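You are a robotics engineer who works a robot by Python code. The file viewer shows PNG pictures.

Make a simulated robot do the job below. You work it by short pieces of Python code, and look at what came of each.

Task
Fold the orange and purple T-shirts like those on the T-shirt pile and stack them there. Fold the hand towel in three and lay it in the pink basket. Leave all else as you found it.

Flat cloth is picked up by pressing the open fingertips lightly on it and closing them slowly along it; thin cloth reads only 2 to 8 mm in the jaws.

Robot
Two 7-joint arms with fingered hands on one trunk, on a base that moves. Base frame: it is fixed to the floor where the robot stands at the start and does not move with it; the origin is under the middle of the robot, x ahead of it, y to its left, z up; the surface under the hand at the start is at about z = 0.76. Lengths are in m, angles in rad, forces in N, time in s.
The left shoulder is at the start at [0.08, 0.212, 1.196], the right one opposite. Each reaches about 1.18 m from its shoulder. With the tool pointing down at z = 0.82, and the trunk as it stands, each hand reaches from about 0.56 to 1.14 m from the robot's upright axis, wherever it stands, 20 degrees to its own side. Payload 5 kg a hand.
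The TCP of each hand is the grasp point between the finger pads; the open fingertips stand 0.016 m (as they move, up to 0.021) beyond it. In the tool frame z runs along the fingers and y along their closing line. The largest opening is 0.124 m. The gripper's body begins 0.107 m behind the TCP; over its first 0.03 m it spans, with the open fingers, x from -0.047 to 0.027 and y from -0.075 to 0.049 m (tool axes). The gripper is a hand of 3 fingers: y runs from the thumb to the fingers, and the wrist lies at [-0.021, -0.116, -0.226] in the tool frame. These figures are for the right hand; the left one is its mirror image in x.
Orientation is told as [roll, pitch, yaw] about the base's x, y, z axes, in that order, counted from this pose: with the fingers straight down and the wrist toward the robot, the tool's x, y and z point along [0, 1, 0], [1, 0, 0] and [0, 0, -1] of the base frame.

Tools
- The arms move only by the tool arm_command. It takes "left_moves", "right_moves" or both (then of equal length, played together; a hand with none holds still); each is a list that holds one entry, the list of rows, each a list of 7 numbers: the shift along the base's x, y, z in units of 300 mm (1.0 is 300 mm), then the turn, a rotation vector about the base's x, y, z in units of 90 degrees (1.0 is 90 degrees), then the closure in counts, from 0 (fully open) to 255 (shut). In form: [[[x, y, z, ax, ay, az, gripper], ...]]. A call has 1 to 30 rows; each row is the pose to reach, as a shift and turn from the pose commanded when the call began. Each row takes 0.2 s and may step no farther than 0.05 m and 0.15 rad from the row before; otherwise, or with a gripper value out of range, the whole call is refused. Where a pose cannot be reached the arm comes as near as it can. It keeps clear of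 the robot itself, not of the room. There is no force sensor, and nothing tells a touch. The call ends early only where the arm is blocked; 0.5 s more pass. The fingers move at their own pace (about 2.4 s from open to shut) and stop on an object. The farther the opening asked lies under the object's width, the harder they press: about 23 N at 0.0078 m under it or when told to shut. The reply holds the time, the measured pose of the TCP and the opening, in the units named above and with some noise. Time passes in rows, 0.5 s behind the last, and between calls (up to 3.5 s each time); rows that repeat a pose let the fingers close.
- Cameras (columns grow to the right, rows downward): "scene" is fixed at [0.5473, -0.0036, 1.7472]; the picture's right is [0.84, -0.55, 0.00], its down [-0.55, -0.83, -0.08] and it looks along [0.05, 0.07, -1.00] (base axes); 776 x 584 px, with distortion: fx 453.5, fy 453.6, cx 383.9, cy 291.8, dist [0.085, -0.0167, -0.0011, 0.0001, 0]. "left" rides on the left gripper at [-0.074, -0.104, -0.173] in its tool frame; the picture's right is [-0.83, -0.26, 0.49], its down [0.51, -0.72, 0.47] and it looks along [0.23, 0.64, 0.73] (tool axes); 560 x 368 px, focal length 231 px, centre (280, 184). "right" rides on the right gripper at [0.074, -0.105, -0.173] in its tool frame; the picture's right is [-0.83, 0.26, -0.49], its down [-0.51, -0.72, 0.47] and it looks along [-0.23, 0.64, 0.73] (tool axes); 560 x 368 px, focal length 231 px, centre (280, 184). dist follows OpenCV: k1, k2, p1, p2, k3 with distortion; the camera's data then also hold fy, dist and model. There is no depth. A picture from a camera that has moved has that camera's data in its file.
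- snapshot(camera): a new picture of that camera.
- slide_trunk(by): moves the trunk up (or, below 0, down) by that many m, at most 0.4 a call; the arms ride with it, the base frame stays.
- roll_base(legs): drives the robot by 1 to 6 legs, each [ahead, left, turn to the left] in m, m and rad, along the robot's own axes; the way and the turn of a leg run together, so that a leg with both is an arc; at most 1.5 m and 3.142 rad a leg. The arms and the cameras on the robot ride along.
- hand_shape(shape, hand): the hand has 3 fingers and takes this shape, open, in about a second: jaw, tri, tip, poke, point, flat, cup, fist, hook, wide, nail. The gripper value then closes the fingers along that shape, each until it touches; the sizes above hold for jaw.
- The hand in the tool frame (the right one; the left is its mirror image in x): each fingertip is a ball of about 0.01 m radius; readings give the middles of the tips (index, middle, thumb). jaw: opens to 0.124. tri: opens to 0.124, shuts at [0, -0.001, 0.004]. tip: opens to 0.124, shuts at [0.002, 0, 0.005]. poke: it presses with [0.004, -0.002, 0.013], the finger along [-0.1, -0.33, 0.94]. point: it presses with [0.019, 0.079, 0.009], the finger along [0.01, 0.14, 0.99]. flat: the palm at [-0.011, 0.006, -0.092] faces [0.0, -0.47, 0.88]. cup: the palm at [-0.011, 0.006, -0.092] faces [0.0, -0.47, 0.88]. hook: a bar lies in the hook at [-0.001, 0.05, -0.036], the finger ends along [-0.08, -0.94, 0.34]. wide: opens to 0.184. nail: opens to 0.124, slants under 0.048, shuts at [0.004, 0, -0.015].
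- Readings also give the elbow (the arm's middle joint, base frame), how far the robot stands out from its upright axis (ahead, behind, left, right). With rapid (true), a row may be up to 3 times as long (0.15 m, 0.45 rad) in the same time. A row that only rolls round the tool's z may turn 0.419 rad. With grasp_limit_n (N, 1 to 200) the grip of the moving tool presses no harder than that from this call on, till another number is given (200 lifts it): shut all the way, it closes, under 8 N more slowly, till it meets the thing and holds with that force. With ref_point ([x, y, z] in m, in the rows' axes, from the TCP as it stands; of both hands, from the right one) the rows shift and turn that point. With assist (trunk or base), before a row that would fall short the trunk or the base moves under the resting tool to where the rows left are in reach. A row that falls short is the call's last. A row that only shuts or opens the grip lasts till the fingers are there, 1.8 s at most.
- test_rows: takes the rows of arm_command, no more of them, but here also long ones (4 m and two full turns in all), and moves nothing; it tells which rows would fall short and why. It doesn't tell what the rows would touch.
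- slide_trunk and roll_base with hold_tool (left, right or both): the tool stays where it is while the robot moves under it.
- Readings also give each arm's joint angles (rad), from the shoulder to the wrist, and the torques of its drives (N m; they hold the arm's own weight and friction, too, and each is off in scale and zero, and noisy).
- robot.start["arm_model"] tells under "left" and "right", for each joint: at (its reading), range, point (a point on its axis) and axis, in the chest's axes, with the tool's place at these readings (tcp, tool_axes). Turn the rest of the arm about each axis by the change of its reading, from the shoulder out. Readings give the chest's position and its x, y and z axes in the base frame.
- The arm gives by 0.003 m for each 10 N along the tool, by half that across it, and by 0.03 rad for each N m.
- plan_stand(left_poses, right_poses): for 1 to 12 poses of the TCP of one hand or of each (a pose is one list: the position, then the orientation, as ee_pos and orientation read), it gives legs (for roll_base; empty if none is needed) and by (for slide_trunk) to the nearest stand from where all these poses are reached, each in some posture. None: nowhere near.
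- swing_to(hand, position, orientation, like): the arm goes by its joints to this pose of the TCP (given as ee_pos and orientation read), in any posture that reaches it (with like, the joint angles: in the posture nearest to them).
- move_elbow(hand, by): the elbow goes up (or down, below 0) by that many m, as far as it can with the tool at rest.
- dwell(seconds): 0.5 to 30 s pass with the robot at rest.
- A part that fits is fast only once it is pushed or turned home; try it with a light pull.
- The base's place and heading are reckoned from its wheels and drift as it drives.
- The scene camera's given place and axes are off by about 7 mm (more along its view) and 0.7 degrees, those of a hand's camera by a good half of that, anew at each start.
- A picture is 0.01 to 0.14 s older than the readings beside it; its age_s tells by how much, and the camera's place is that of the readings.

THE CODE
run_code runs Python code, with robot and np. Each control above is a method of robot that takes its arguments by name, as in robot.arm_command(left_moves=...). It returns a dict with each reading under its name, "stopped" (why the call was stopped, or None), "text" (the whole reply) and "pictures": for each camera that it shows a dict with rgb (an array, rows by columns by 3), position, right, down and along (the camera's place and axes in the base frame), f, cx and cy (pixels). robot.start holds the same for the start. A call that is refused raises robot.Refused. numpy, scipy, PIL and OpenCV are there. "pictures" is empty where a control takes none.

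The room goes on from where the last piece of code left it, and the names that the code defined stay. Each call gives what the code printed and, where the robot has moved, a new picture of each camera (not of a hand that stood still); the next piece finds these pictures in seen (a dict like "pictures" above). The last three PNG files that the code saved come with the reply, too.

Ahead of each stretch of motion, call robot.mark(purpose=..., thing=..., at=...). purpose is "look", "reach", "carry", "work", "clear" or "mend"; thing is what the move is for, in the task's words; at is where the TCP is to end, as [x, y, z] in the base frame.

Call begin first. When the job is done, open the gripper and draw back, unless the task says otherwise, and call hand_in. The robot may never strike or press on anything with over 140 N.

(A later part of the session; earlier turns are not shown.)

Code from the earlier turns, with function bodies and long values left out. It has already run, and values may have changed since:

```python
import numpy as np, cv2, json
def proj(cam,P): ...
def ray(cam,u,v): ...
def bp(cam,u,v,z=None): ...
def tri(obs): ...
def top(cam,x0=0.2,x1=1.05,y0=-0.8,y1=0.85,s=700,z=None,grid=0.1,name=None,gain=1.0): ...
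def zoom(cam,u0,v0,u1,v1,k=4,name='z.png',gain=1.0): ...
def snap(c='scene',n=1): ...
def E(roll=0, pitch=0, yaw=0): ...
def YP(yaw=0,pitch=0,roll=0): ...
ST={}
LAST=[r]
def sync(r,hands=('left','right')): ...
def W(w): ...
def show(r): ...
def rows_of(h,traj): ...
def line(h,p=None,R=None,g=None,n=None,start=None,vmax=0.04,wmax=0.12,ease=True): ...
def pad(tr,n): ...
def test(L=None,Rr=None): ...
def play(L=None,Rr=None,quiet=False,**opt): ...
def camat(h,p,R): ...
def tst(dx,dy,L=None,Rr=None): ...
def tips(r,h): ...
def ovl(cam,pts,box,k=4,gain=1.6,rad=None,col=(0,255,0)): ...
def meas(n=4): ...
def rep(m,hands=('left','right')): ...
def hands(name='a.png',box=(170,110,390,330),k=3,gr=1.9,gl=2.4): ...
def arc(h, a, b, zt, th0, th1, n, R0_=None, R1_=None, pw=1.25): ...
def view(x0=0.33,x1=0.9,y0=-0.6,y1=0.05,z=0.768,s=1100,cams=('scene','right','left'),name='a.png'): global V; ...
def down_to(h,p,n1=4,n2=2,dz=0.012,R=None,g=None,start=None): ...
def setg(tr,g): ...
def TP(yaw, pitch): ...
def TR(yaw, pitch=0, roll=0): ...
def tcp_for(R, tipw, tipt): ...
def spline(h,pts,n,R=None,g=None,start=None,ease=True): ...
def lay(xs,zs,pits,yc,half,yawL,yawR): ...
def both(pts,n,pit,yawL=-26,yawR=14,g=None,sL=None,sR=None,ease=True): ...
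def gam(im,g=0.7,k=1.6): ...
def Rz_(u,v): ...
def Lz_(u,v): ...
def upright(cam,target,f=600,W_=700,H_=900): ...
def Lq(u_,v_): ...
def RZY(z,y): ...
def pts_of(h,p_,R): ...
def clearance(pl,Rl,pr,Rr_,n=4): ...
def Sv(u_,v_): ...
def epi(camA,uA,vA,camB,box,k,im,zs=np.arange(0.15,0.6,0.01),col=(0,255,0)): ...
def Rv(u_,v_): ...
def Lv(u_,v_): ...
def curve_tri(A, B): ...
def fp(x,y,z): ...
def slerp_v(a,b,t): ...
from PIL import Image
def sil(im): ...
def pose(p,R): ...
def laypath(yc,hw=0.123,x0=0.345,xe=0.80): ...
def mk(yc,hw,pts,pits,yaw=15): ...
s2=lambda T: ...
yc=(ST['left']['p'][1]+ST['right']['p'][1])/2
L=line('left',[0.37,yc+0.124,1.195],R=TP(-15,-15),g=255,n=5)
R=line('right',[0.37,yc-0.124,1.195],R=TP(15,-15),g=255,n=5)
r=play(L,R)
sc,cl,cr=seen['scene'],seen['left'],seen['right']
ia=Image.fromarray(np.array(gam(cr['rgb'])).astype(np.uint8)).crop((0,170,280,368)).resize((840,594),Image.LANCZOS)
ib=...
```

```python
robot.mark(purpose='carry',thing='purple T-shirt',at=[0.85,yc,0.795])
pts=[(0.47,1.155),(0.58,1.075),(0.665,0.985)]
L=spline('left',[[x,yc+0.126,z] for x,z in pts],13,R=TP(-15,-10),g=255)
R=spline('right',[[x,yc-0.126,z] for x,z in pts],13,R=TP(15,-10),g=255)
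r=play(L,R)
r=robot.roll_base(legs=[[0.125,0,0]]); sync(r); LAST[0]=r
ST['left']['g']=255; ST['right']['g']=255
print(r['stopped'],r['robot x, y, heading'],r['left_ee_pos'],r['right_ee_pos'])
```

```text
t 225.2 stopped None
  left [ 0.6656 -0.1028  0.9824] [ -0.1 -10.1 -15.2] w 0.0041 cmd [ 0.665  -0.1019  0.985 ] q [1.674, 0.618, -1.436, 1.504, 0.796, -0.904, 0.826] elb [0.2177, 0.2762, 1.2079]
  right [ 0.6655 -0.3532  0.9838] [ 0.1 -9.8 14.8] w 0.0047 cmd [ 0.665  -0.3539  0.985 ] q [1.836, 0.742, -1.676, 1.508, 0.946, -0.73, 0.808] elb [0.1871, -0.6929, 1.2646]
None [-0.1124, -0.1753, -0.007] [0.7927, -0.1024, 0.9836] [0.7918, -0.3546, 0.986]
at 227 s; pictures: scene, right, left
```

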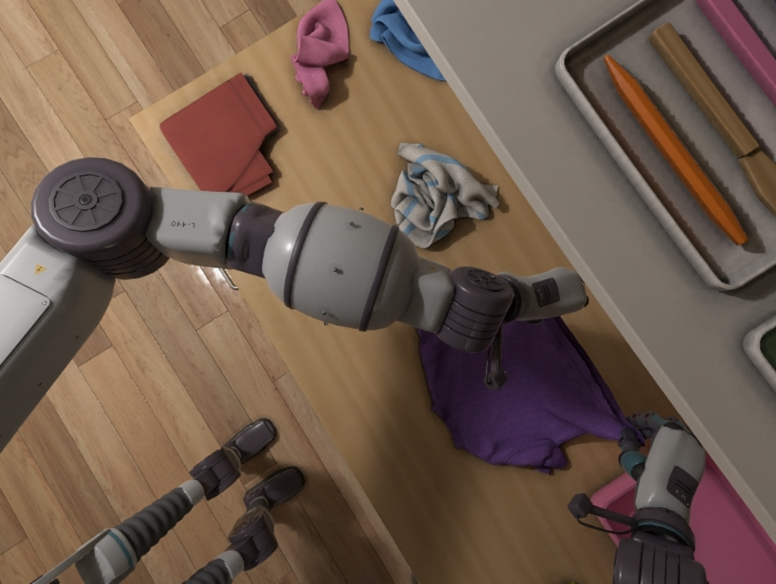

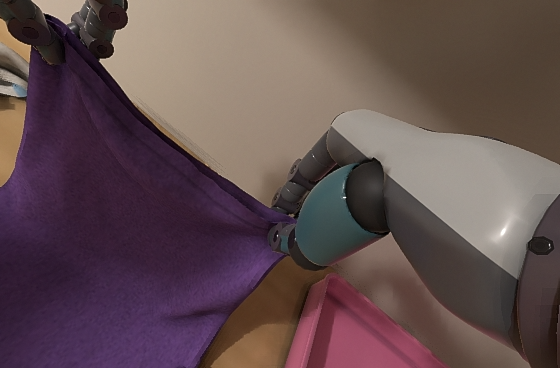

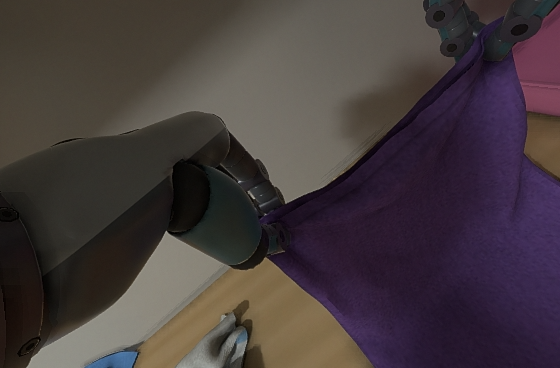

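```python
top(seen['scene'],0.35,0.95,-0.55,0.05,s=1400,z=0.768,grid=0.1,name='a.png',gain=2.2)
zoom(seen['scene'],400,300,660,490,k=4,name='b.png',gain=2.5)
```

```text
at 227 s; pictures: a.png, b.png
```

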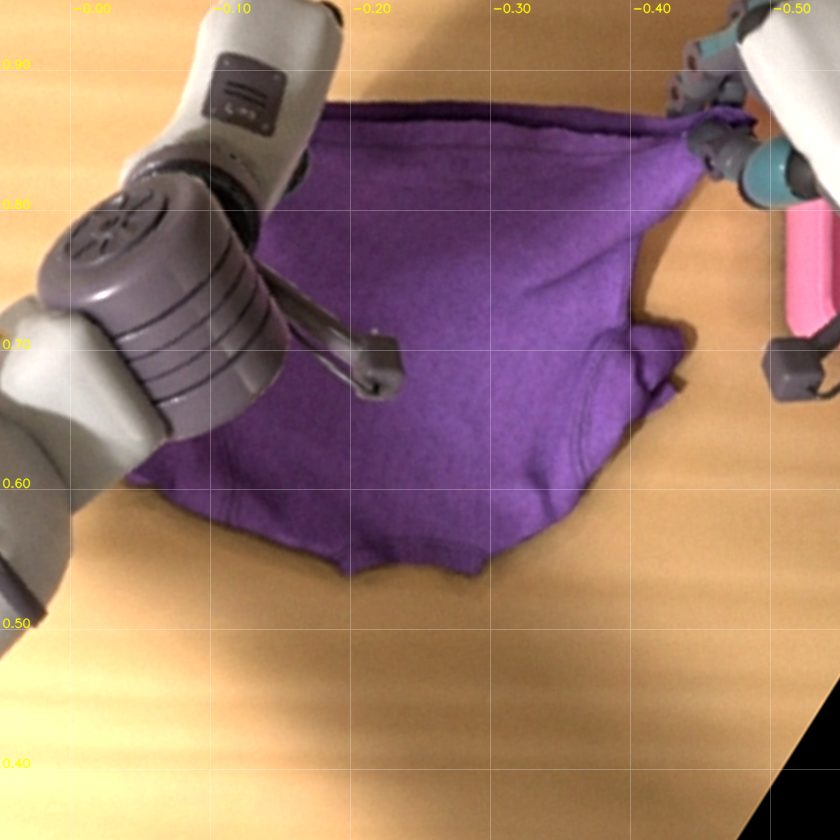

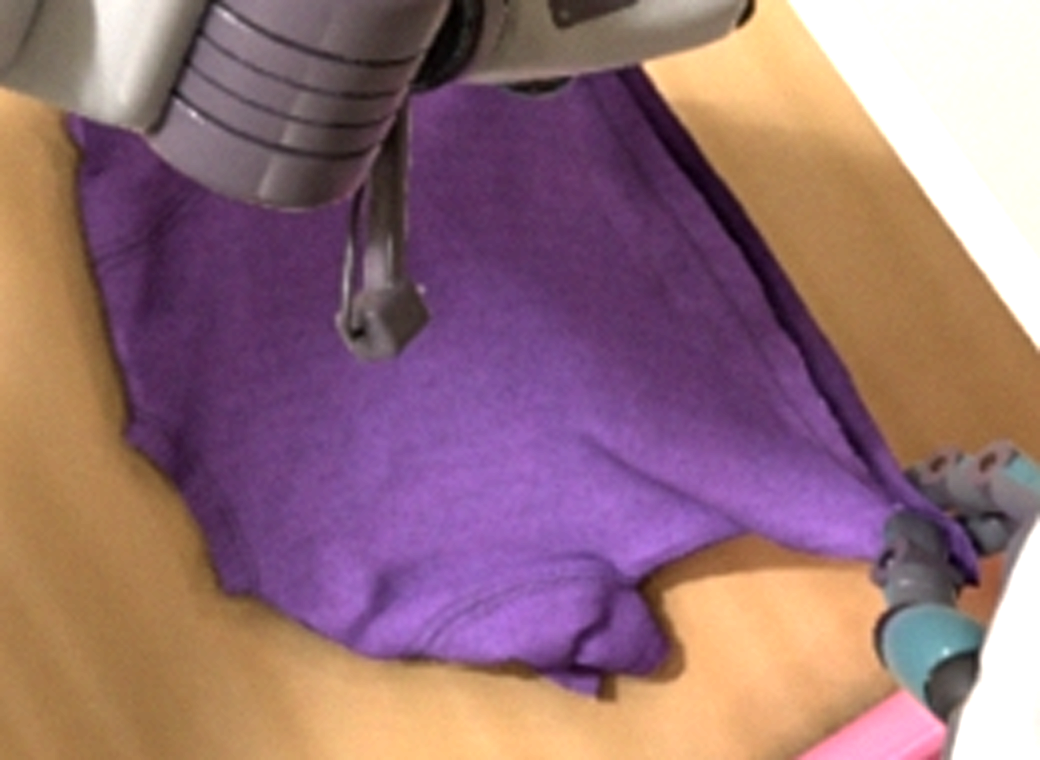

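```python
cl,cr=seen['left'],seen['right']
print([np.round(bp(cl,u,v,0.762),3) for u,v in [(150,322),(200,268),(240,232)]],[np.round(bp(cr,u,v,0.762),3) for u,v in [(320,265),(205,170)]])
print([np.round(bp(seen['scene'],u,v,0.762),3) for u,v in [(550,290),(600,360)]])
ia=Image.fromarray(np.array(gam(cl['rgb'],0.7,2.2)).astype(np.uint8)).resize((1120,736),Image.LANCZOS); ia.save('a.png')
for pit in (0,-15,-25):
    L,R=mk(yc,0.126,[(0.86,0.85),(0.925,0.795),(0.955,0.795)],[pit]*3)
    print(pit); tst(0,0,s2(L),s2(R))
```

```text
[array([1.056, 0.335, 0.762]), array([1.087, 0.168, 0.762]), array([1.092, 0.031, 0.762])] [array([ 1.002, -0.52 ,  0.762]), array([ 0.995, -0.19 ,  0.762])]
[array([ 0.894, -0.128,  0.762]), array([ 0.895, -0.306,  0.762])]
0
    ['left hand would fall short: row 2, 3 (row 2: the arm is stretched; short by 0.003 m and 0.0 rad; the last pose is in reach with the trunk moved by -0.05 m; with assist the robot looks for a place from which the rows are in reach)', 'right hand would fall short: row 3 (row 3: the arm is stretched; short by 0.031 m and 0.0 rad; the last pose is in reach with the trunk moved by -0.05 m; with assist the robot looks for a place from which the rows are in reach)']
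-15
    ['every row is in reach']
-25
    ['every row is in reach']
at 228 s; pictures: scene, a.png
```

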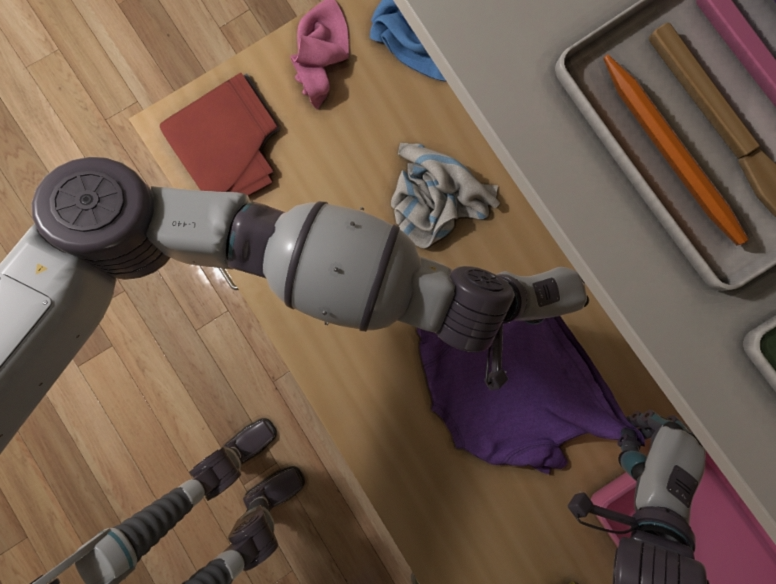

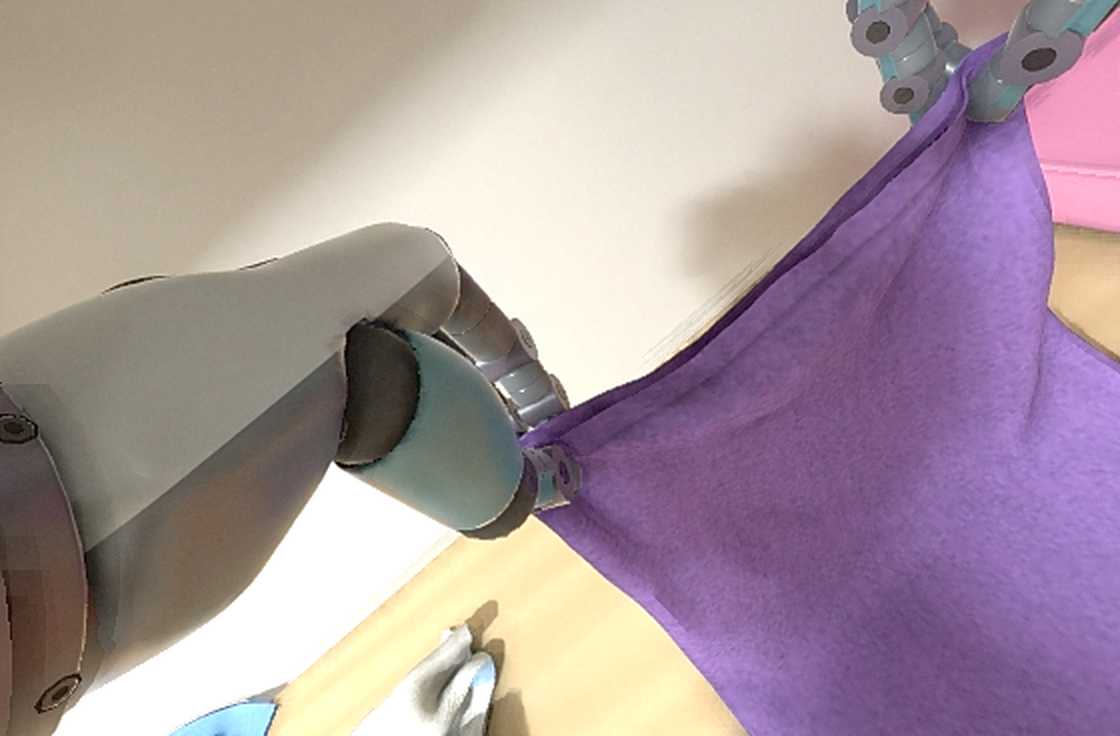

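```python
r=robot.slide_trunk(by=-0.1); sync(r); LAST[0]=r
ST['left']['g']=255; ST['right']['g']=255
print(r['left_ee_pos'],r['right_ee_pos'],r['left_orientation'])
pts=[(0.85,0.865),(0.895,0.82),(0.912,0.789)]
L=spline('left',[[x,yc+0.128,z] for x,z in pts],7,R=TP(-15,0),g=255)
R=spline('right',[[x,yc-0.128,z] for x,z in pts],7,R=TP(15,0),g=255)
test(L,R)
r=play(L,R)
```

```text
[0.793, -0.1023, 0.8845] [0.7921, -0.3555, 0.8873] [-0.005, -0.178, -0.268]
every row is in reach
left fingertips at the last pose, as now bent (base frame): [[0.92, -0.112, 0.785], [0.924, -0.088, 0.786], [0.904, -0.1, 0.787]]
right fingertips at the last pose, as now bent (base frame): [[0.919, -0.345, 0.783], [0.925, -0.368, 0.784], [0.905, -0.358, 0.785]]
t 231.9 stopped None
  left [ 0.9103 -0.1005  0.7879] [  0.1   0.1 -15. ] w 0.0041 cmd [ 0.912  -0.0999  0.789 ] q [1.587, 0.23, -0.813, 0.902, 0.675, -1.049, 0.201] elb [0.3936, 0.1112, 0.9892]
  right [ 0.9119 -0.3567  0.7884] [-0.2  0.  14.7] w 0.0047 cmd [ 0.912  -0.3559  0.789 ] q [1.62, 0.365, -0.916, 0.911, 0.853, -0.99, 0.134] elb [0.3827, -0.5379, 1.0084]
at 232 s; pictures: scene, right, left
```

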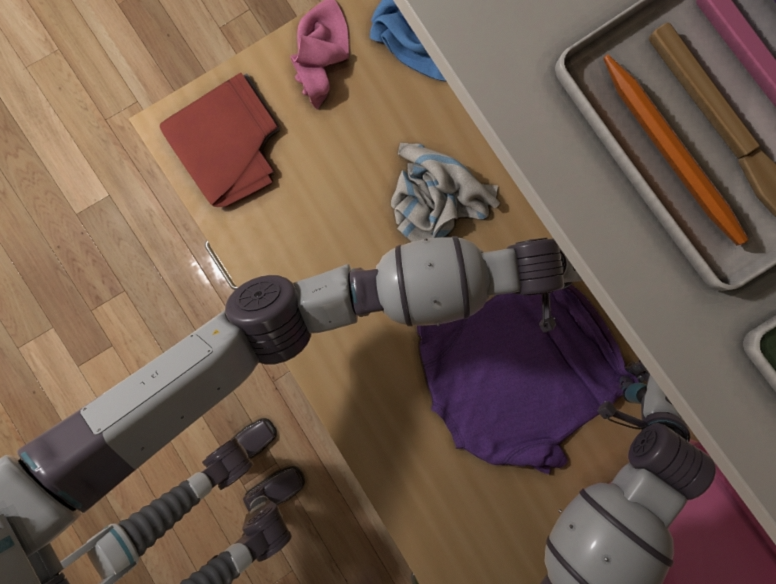

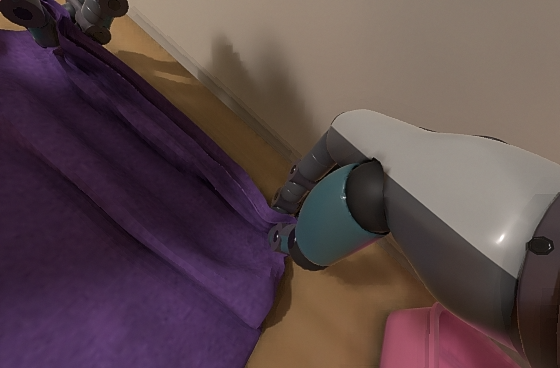

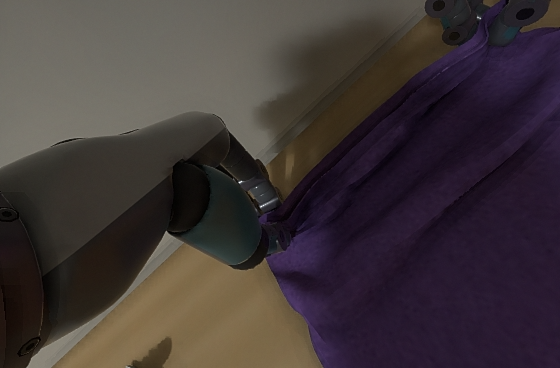

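```python
print([np.round(bp(seen['right'],u,v,0.762),3) for u,v in [(135,25),(200,85),(280,165)]])
robot.mark(purpose='clear',thing='purple T-shirt',at=[0.93,yc,0.86])
out={}
for h,s in (('left',1),('right',-1)):
    Rk=TP(-15*s,0); y=yc+0.128*s
    T=[(np.array([0.912+0.015*a,y,0.789]),Rk,255+(W(0.032)-255)*a) for a in (0.33,0.67,1.0)]
    T+=[(np.array([0.936,y,0.790]),Rk,W(0.032)),(np.array([0.943,y,0.798]),Rk,W(0.032)),(np.array([0.943,y,0.82]),Rk,W(0.032)),(np.array([0.93,y,0.855]),Rk,W(0.035))]
    out[h]=T
test(out['left'],out['right'])
r=play(out['left'],out['right'])
```

```text
[array([ 1.008, -0.074,  0.762]), array([ 1.008, -0.176,  0.762]), array([ 1.   , -0.314,  0.762])]
every row is in reach
left fingertips at the last pose, as now bent (base frame): [[0.938, -0.112, 0.851], [0.942, -0.088, 0.852], [0.922, -0.1, 0.853]]
right fingertips at the last pose, as now bent (base frame): [[0.937, -0.345, 0.849], [0.943, -0.368, 0.85], [0.923, -0.358, 0.851]]
t 234.7 stopped None
  left [ 0.9284 -0.1037  0.8558] [  0.1   0.1 -15. ] w 0.0353 cmd [ 0.93   -0.0999  0.855 ] q [1.677, 0.22, -0.817, 0.876, 0.714, -1.114, 0.188] elb [0.4134, 0.111, 1.029]
  right [ 0.9285 -0.3556  0.8542] [-0.2 -0.1 14.7] w 0.0347 cmd [ 0.93   -0.3559  0.855 ] q [1.709, 0.356, -0.925, 0.885, 0.894, -1.052, 0.12] elb [0.397, -0.5344, 1.0433]
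at 235 s; pictures: scene, right, left
```

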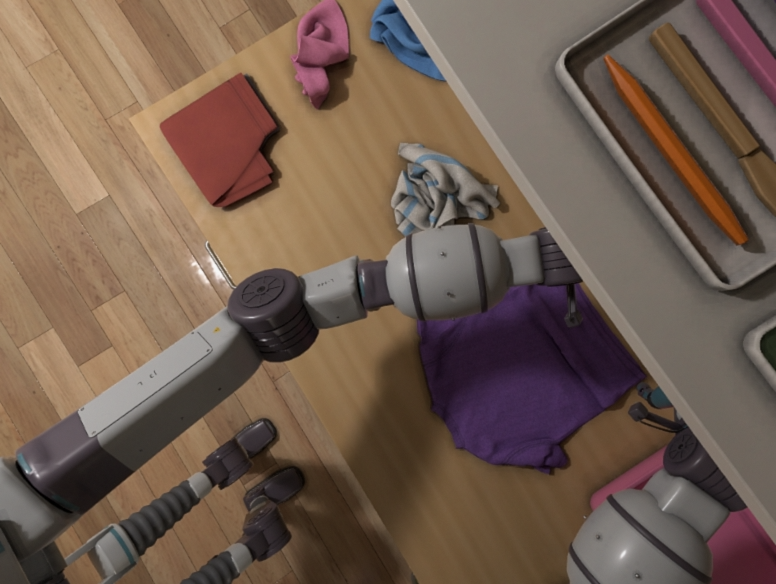

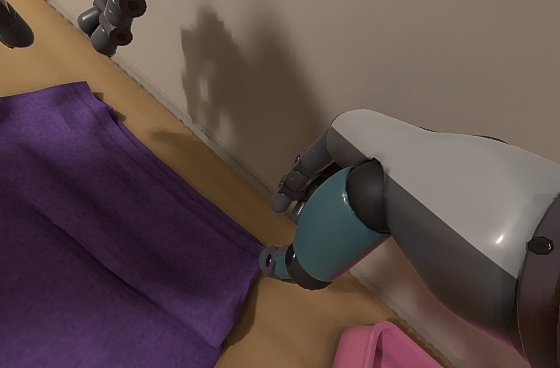

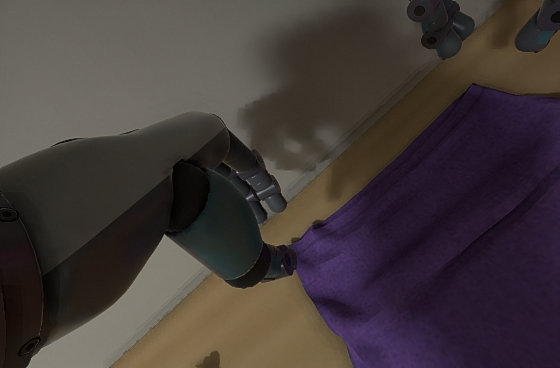

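```python
robot.mark(purpose='reach',thing='purple T-shirt sleeves',at=[0.64,0.02,0.88])
L=spline('left',[[0.80,-0.06,0.885],[0.64,0.02,0.88]],13,R=TP(-80,0),g=W(0.04))
R=spline('right',[[0.80,-0.39,0.885],[0.66,-0.45,0.88]],13,R=TP(80,0),g=W(0.04))
test(L,R)
r=play(L,R)
view(0.45,1.0,-0.52,0.08,0.768,1000)
```

```text
every row is in reach
left fingertips at the last pose, as now bent (base frame): [[0.636, -0.01, 0.875], [0.66, -0.005, 0.875], [0.635, 0.046, 0.876]]
right fingertips at the last pose, as now bent (base frame): [[0.656, -0.422, 0.873], [0.681, -0.426, 0.873], [0.655, -0.478, 0.874]]
t 238.5 stopped None
  left [0.6396 0.018  0.8803] [ -0.1   0.1 -79.8] w 0.0394 cmd [0.64 0.02 0.88] q [1.368, 0.737, -0.665, 1.628, 1.504, -1.463, -0.773] elb [0.2664, 0.3344, 0.9739]
  right [ 0.6581 -0.4515  0.8779] [-0.1 -0.2 80. ] w 0.0394 cmd [ 0.66 -0.45  0.88] q [1.45, 0.822, -0.768, 1.504, 1.639, -1.421, -0.927] elb [0.2556, -0.7288, 1.0138]
at 239 s; pictures: scene, right, left, a.png
```

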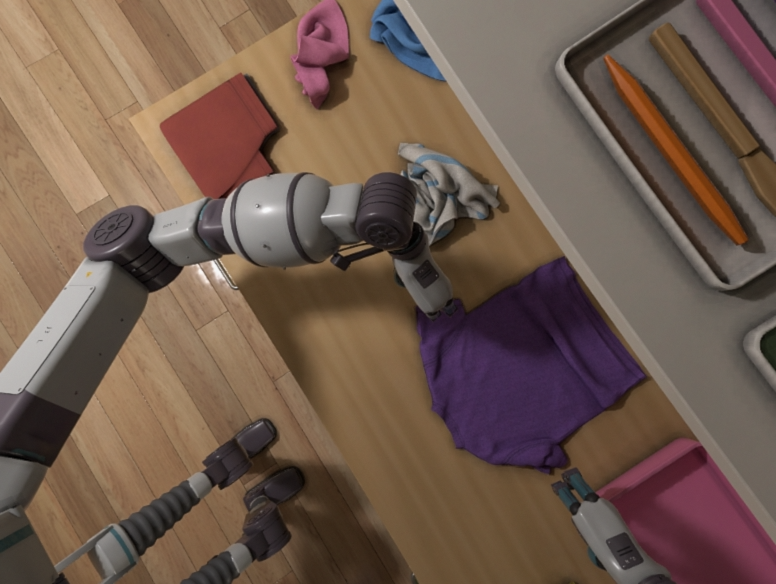

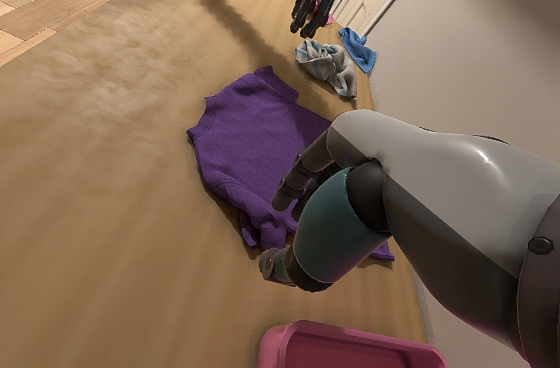

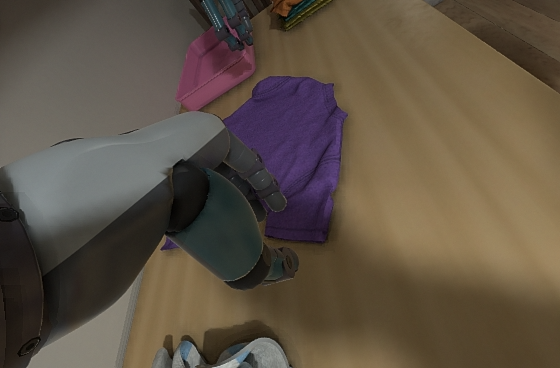

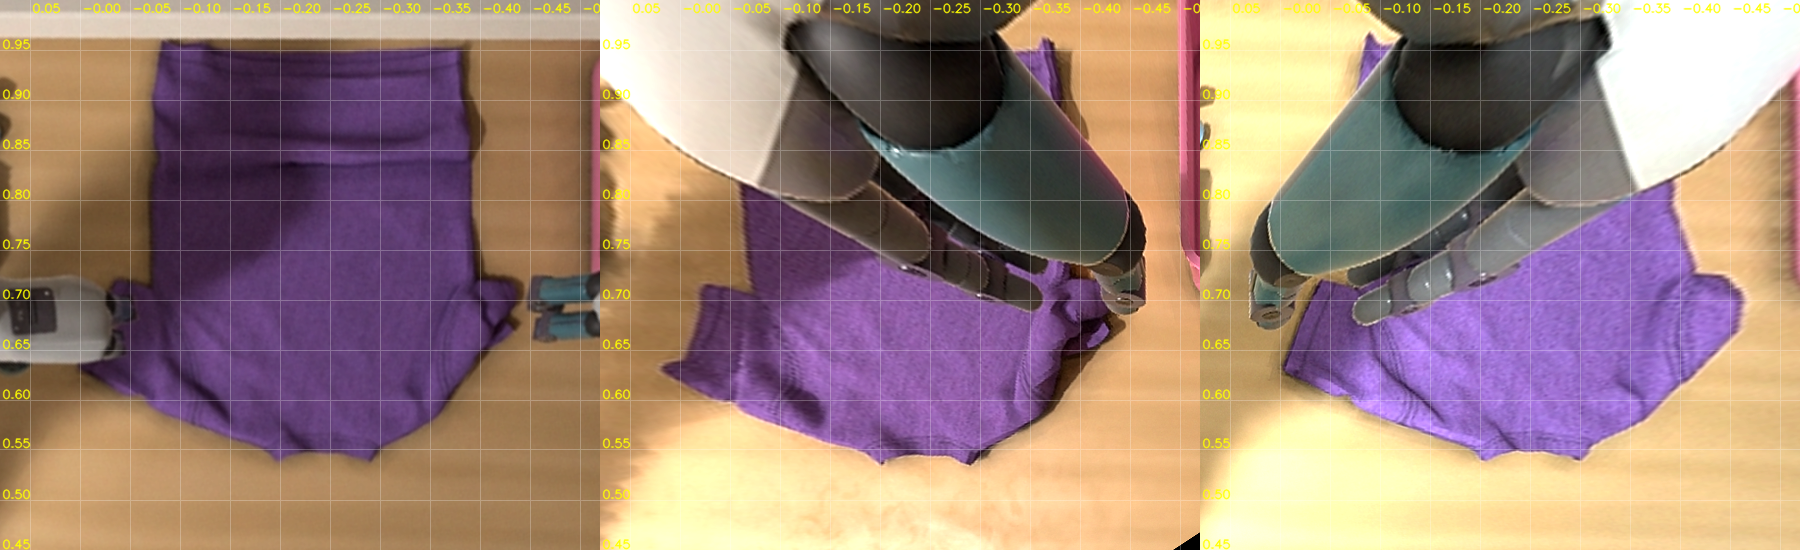

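```python
sc,cl,cr=seen['scene'],seen['left'],seen['right']
def crop(cam,box,k,g=0.7,gain=1.8):
    im=Image.fromarray(np.array(gam(cam['rgb'],g,gain)).astype(np.uint8)).crop(box)
    return im.resize((im.width*k,im.height*k),Image.BICUBIC)
def side(*ims,name='a.png'):
    H=max(i.height for i in ims); Wd=sum(i.width for i in ims); o=Image.new('RGB',(Wd,H)); x=0
    for i in ims: o.paste(i,(x,0)); x+=i.width
    o.save(name)
side(crop(sc,(490,410,590,490),8),crop(cr,(200,170,310,270),7))
```

```text
at 239 s; pictures: a.png
```

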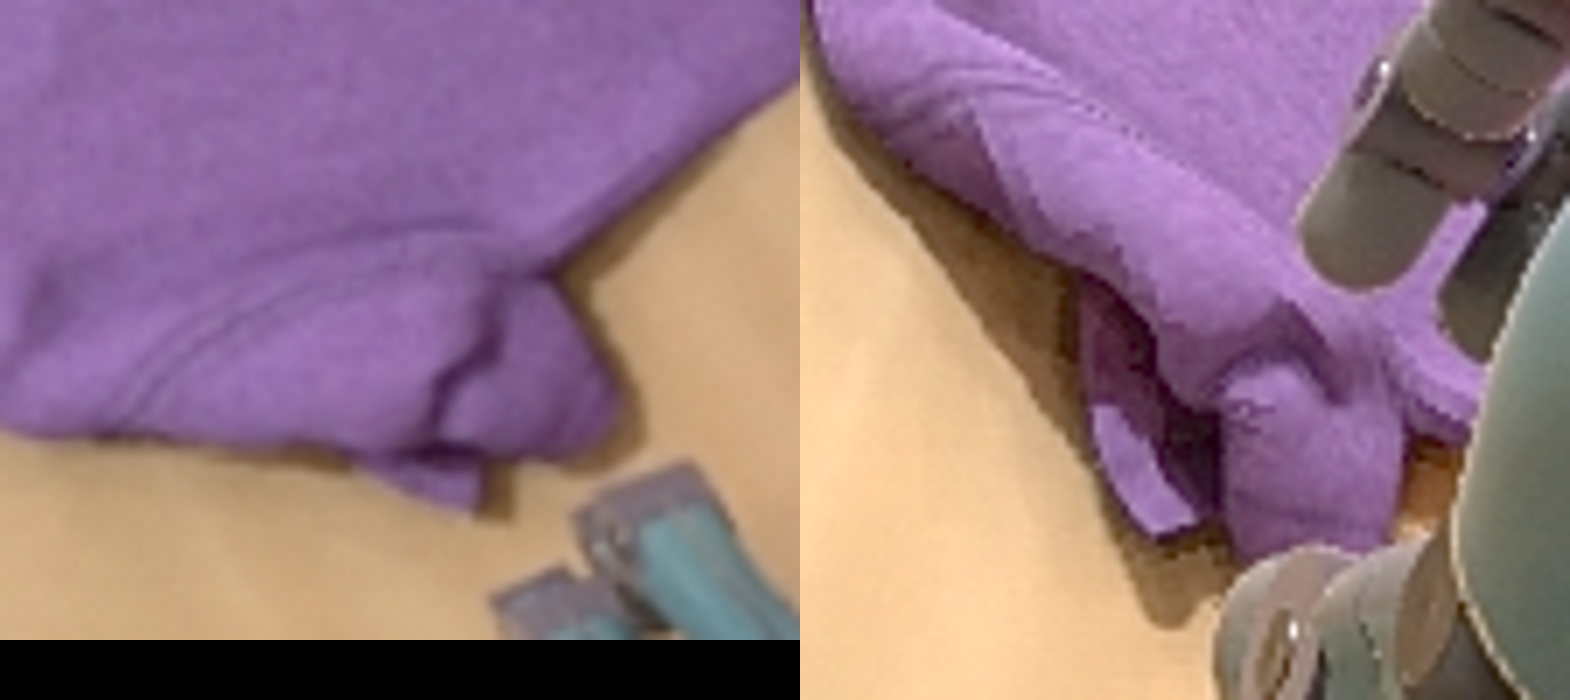

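```python
print(tri([(sc,549.3,474.4),(cr,250.3,246.4)]))
print(tri([(sc,550,469),(cr,256.4,244.3)]))
print(tri([(sc,535,468),(cr,242.3,228)]))
print('hump',tri([(sc,546,462),(cr,264,227)]), tri([(sc,550,450),(cr,270,214)]))
print([np.round(bp(sc,u,v,0.768),3) for u,v in [(560,467),(567,461),(559,444),(505,464)]])
print('left',[np.round(bp(cl,u,v,0.766),3) for u,v in [(327,243),(266,237),(333,195)]])
side(crop(cl,(230,160,350,260),7,gain=2.2),crop(cr,(230,50,320,120),8))
```

```text
(array([ 0.66837146, -0.43264335,  0.77475203]), [0.0008, 0.0008])
(array([ 0.67663268, -0.42623425,  0.77212217]), [0.0003, 0.0003])
(array([ 0.65278793, -0.40952617,  0.77011364]), [0.0001, 0.0001])
hump (array([ 0.67682004, -0.40544361,  0.78581078]), [0.0005, 0.0005]) (array([ 0.68902832, -0.38643307,  0.7896806 ]), [0.0073, 0.0073])
[array([ 0.697, -0.436,  0.768]), array([ 0.716, -0.434,  0.768]), array([ 0.722, -0.398,  0.768]), array([ 0.606, -0.371,  0.768])]
left [array([ 0.627, -0.002,  0.766]), array([ 0.718, -0.038,  0.766]), array([ 0.602, -0.067,  0.766])]
at 239 s; pictures: a.png
```

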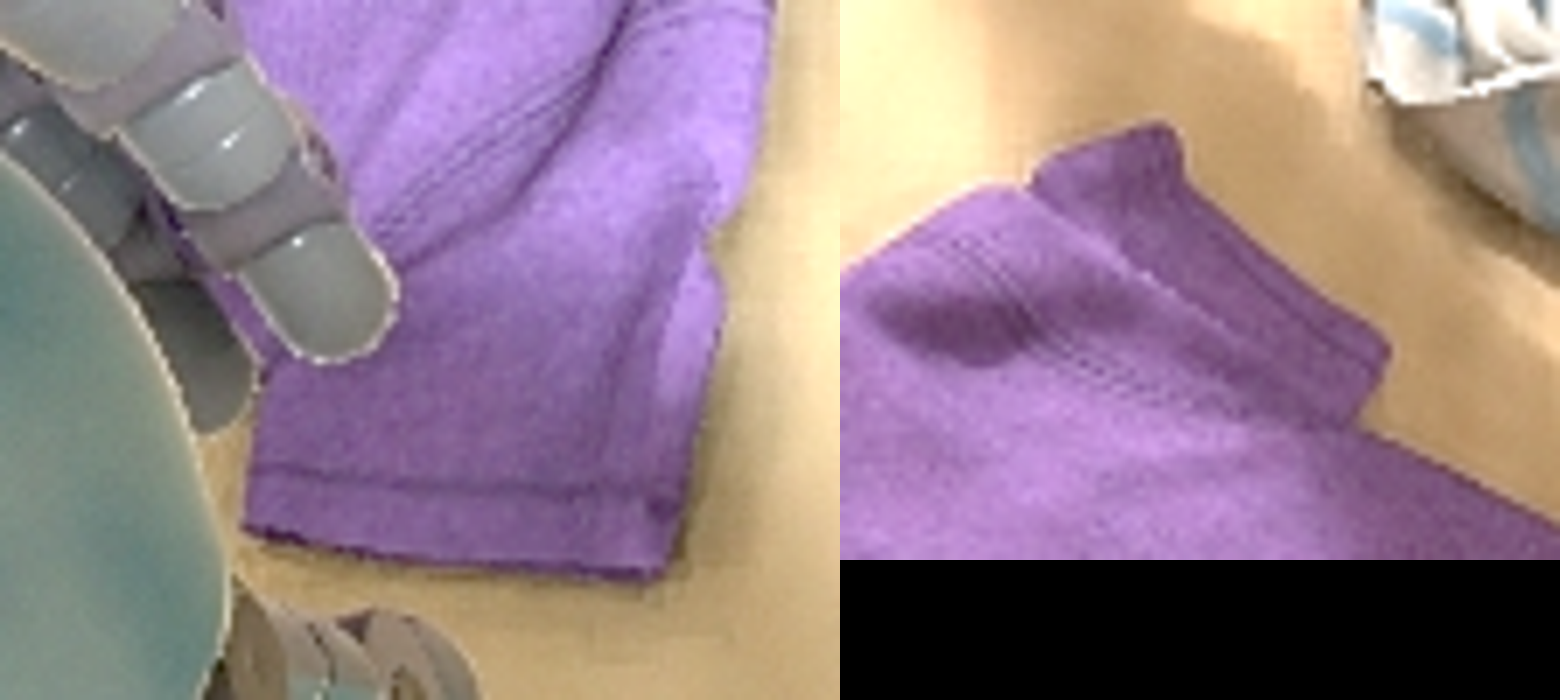

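```python
def pinch_rows(p0,R,d,w0=0.04,shift=0.017,n=8,hold=2):
    d=np.array([d[0],d[1],0.]); d/=np.linalg.norm(d); p0=np.array(p0,float)
    T=[(p0+d*shift*(i+1)/n,R,W(w0)+(255-W(w0))*(i+1)/n) for i in range(n)]
    return T+[T[-1]]*hold
robot.mark(purpose='work',thing='purple T-shirt sleeves',at=[0.612,-0.49,0.777])
RL=TP(-105,0); dL=np.array([np.cos(np.radians(-105)),np.sin(np.radians(-105))])
L=down_to('left',[0.644,-0.020,0.775],n1=5,n2=2,R=RL,g=W(0.04))
L+=pinch_rows([0.644,-0.020,0.775],RL,dL,hold=1)
RR=TP(70,0)
def tcp_mid(R,xy,z): 
    p=tcp_for(R,[xy[0],xy[1],0.77],[-0.016,0.027,0.007]); p=np.array(p); p[2]=z; return p
print(tcp_mid(RR,(0.672,-0.423),0.777))
p1=tcp_mid(RR,(0.662,-0.436),0.797); p2=tcp_mid(RR,(0.671,-0.423),0.789); p3=tcp_mid(RR,(0.672,-0.422),0.777); p4=tcp_mid(RR,(0.630,-0.468),0.777)
R=line('right',p1,R=RR,g=W(0.04),n=5)+[(p2,RR,W(0.04)),((p2+p3)/2,RR,W(0.04)),(p3,RR,W(0.04))]
R+=[(p3+(p4-p3)*a,RR,W(0.04)) for a in (0.04,0.15,0.32,0.5,0.68,0.85,0.96,1.0)]
print(len(L),len(R)); test(L,R)
r=play(L,R,grasp_limit_n=14)
view(0.45,1.0,-0.52,0.08,0.768,1000)
```

```text
[ 0.64773037 -0.44289938  0.777     ]
16 16
every row is in reach
left fingertips at the last pose, as now bent (base frame): [[0.623, -0.064, 0.77], [0.647, -0.07, 0.77], [0.647, -0.008, 0.771]]
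right fingertips at the last pose, as now bent (base frame): [[0.607, -0.458, 0.77], [0.631, -0.465, 0.77], [0.596, -0.518, 0.772]]
t 242.2 stopped None
  left [ 0.6379 -0.038   0.7765] [ 3.000e-01 -1.000e-01 -1.047e+02] w 0.0 cmd [ 0.6396 -0.0364  0.775 ] q [1.365, 0.574, -0.771, 1.419, 1.534, -1.559, -1.236] elb [0.297, 0.2704, 0.9385]
  right [ 0.6042 -0.4875  0.7753] [-0.1 -0.4 70. ] w 0.0396 cmd [ 0.6057 -0.4879  0.777 ] q [1.216, 0.951, -0.742, 1.632, 1.583, -1.183, -0.848] elb [0.1749, -0.7673, 0.9846]
at 243 s; pictures: scene, right, left, a.png
```

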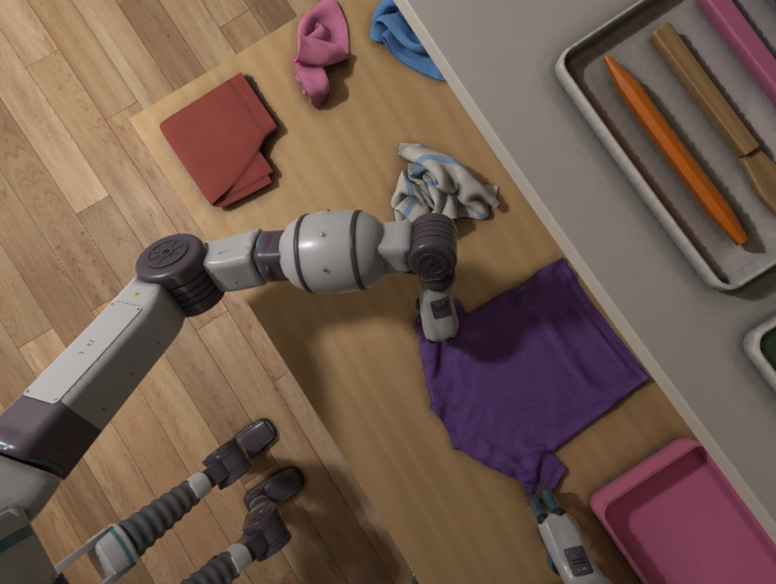

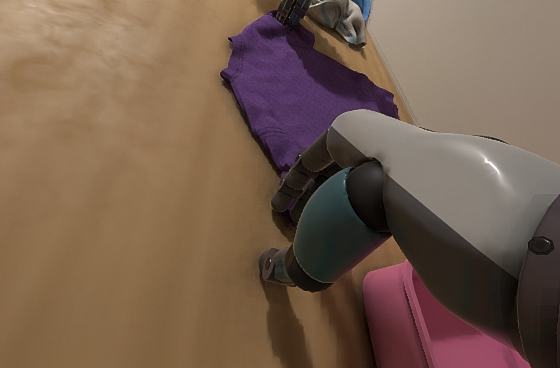

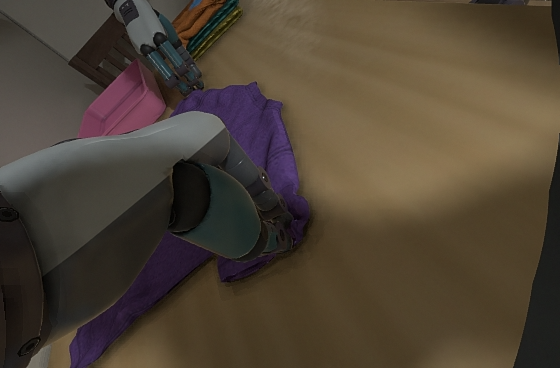

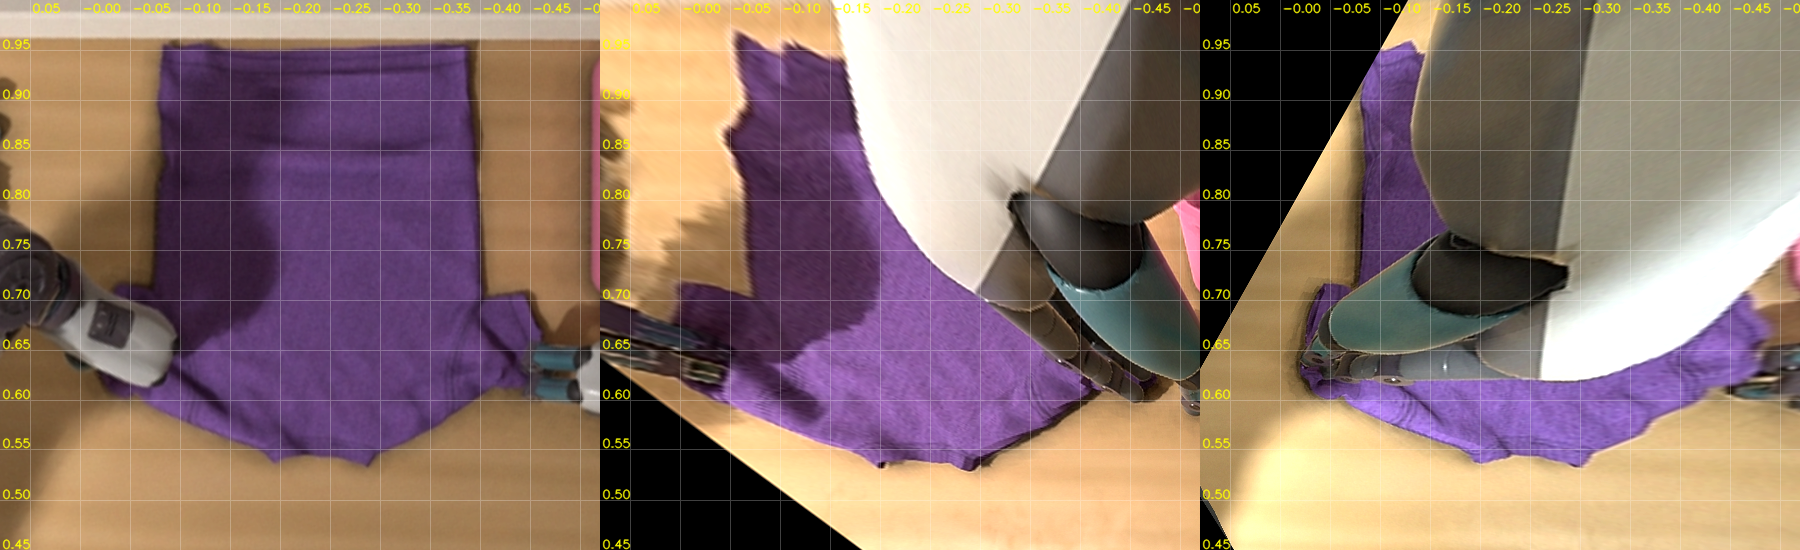

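```python
sc,cl,cr=seen['scene'],seen['left'],seen['right']
side(crop(sc,(490,430,590,530),6),crop(cr,(250,150,330,240),7),crop(cl,(210,170,330,290),5,gain=2.5))
top(sc,0.56,0.76,-0.54,-0.34,s=4000,z=0.768,grid=0.02,name='b.png',gain=2.2)
print(LAST[0]['left_fingertips'])
```

```text
[[-0.0086, 0.0079, 0.006], [0.0165, 0.0046, 0.0063], [0.0001, -0.0106, 0.004]]
at 243 s; pictures: a.png, b.png
```

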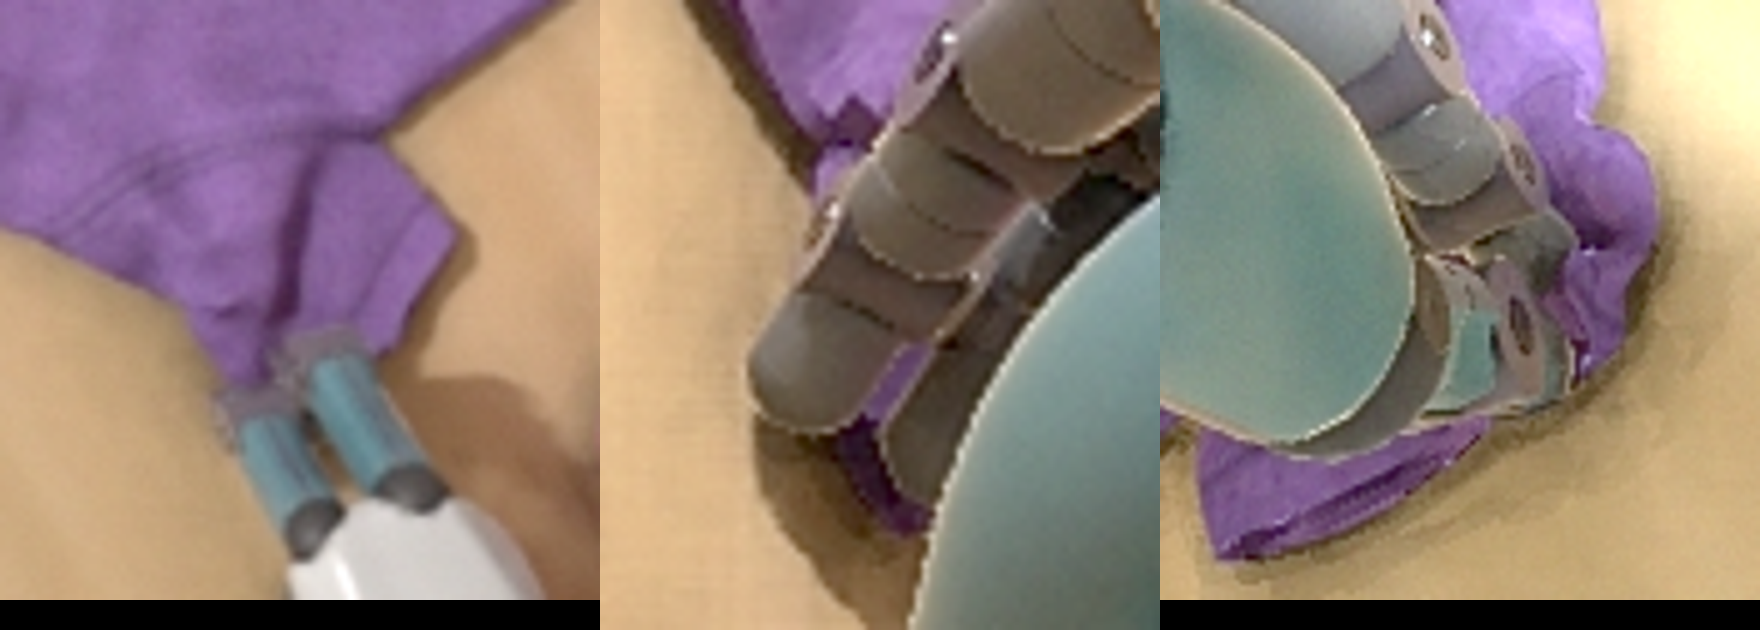

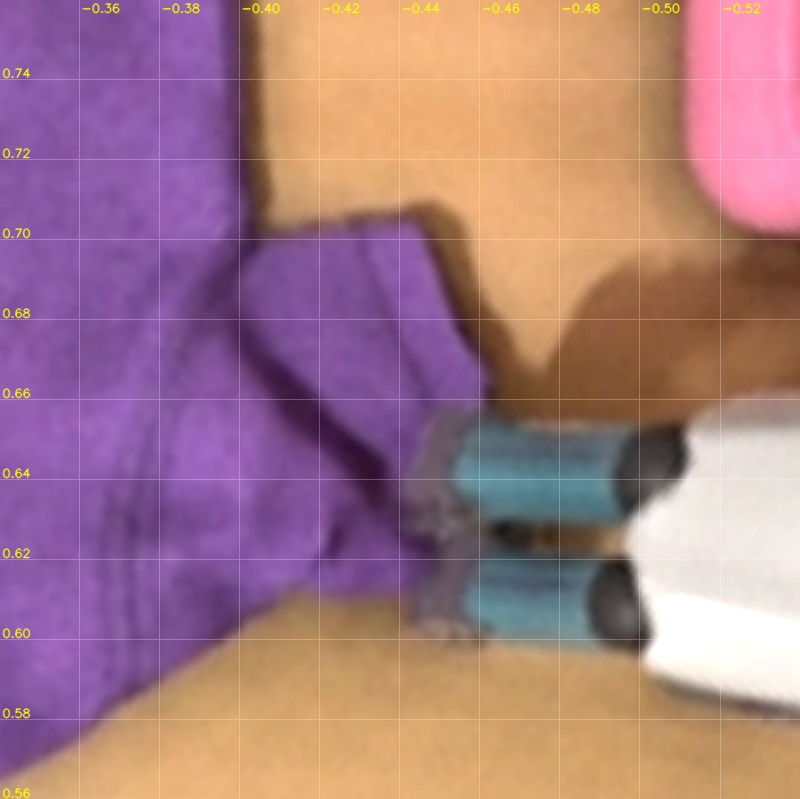

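```python
robot.mark(purpose='reach',thing='purple T-shirt right sleeve',at=[0.64,-0.44,0.775])
RR=TP(100,0); dR=np.array([np.cos(np.radians(100)),np.sin(np.radians(100))])
p0=ST['right']['p'].copy()
R=spline('right',[p0+[0.001,0,0.016],[0.625,-0.472,0.803],[0.641,-0.458,0.793]],7,R=RR,g=W(0.04))
R+=[(np.array([0.642,-0.457,0.782]),RR,W(0.04)),(np.array([0.642,-0.457,0.775]),RR,W(0.04))]
R+=pinch_rows([0.642,-0.457,0.775],RR,dR,hold=2)
r=play(None,R)
robot.mark(purpose='work',thing='purple T-shirt',at=[0.54,-0.445,0.785])
L=line('left',ST['left']['p']+[-0.012,0.002,0.022],n=3)
R=line('right',ST['right']['p']+[-0.012,-0.002,0.022],n=3)
r=play(L,R)
sc,cl,cr=[snap(c) for c in ('scene','left','right')]
side(crop(cl,(210,150,350,290),5,gain=2.5),crop(cr,(210,150,350,290),5))
```

```text
t 246.9 stopped None
  left [ 0.6378 -0.0379  0.7764] [   0.2    0.  -104.7] w 0.0 cmd [ 0.6396 -0.0364  0.775 ] q [1.365, 0.574, -0.771, 1.419, 1.532, -1.559, -1.234] elb [0.297, 0.2704, 0.9385]
  right [ 0.6388 -0.4401  0.7759] [ 3.000e-01 -1.000e-01  1.003e+02] w 0.012 cmd [ 0.639  -0.4403  0.775 ] q [1.395, 0.742, -0.831, 1.374, 1.667, -1.511, -1.326] elb [0.2652, -0.694, 0.9744]
t 248.0 stopped None
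  left [ 0.6274 -0.0353  0.7964] [ 0.000e+00  1.000e-01 -1.046e+02] w 0.0 cmd [ 0.6276 -0.0344  0.797 ] q [1.374, 0.606, -0.775, 1.478, 1.557, -1.564, -1.192] elb [0.2947, 0.2794, 0.947]
  right [ 0.6272 -0.4423  0.7955] [  0.1  -0.1 100. ] w 0.0096 cmd [ 0.627  -0.4423  0.797 ] q [1.393, 0.771, -0.815, 1.431, 1.681, -1.524, -1.288] elb [0.2584, -0.7058, 0.982]
at 249 s; pictures: scene, right, left, a.png
```

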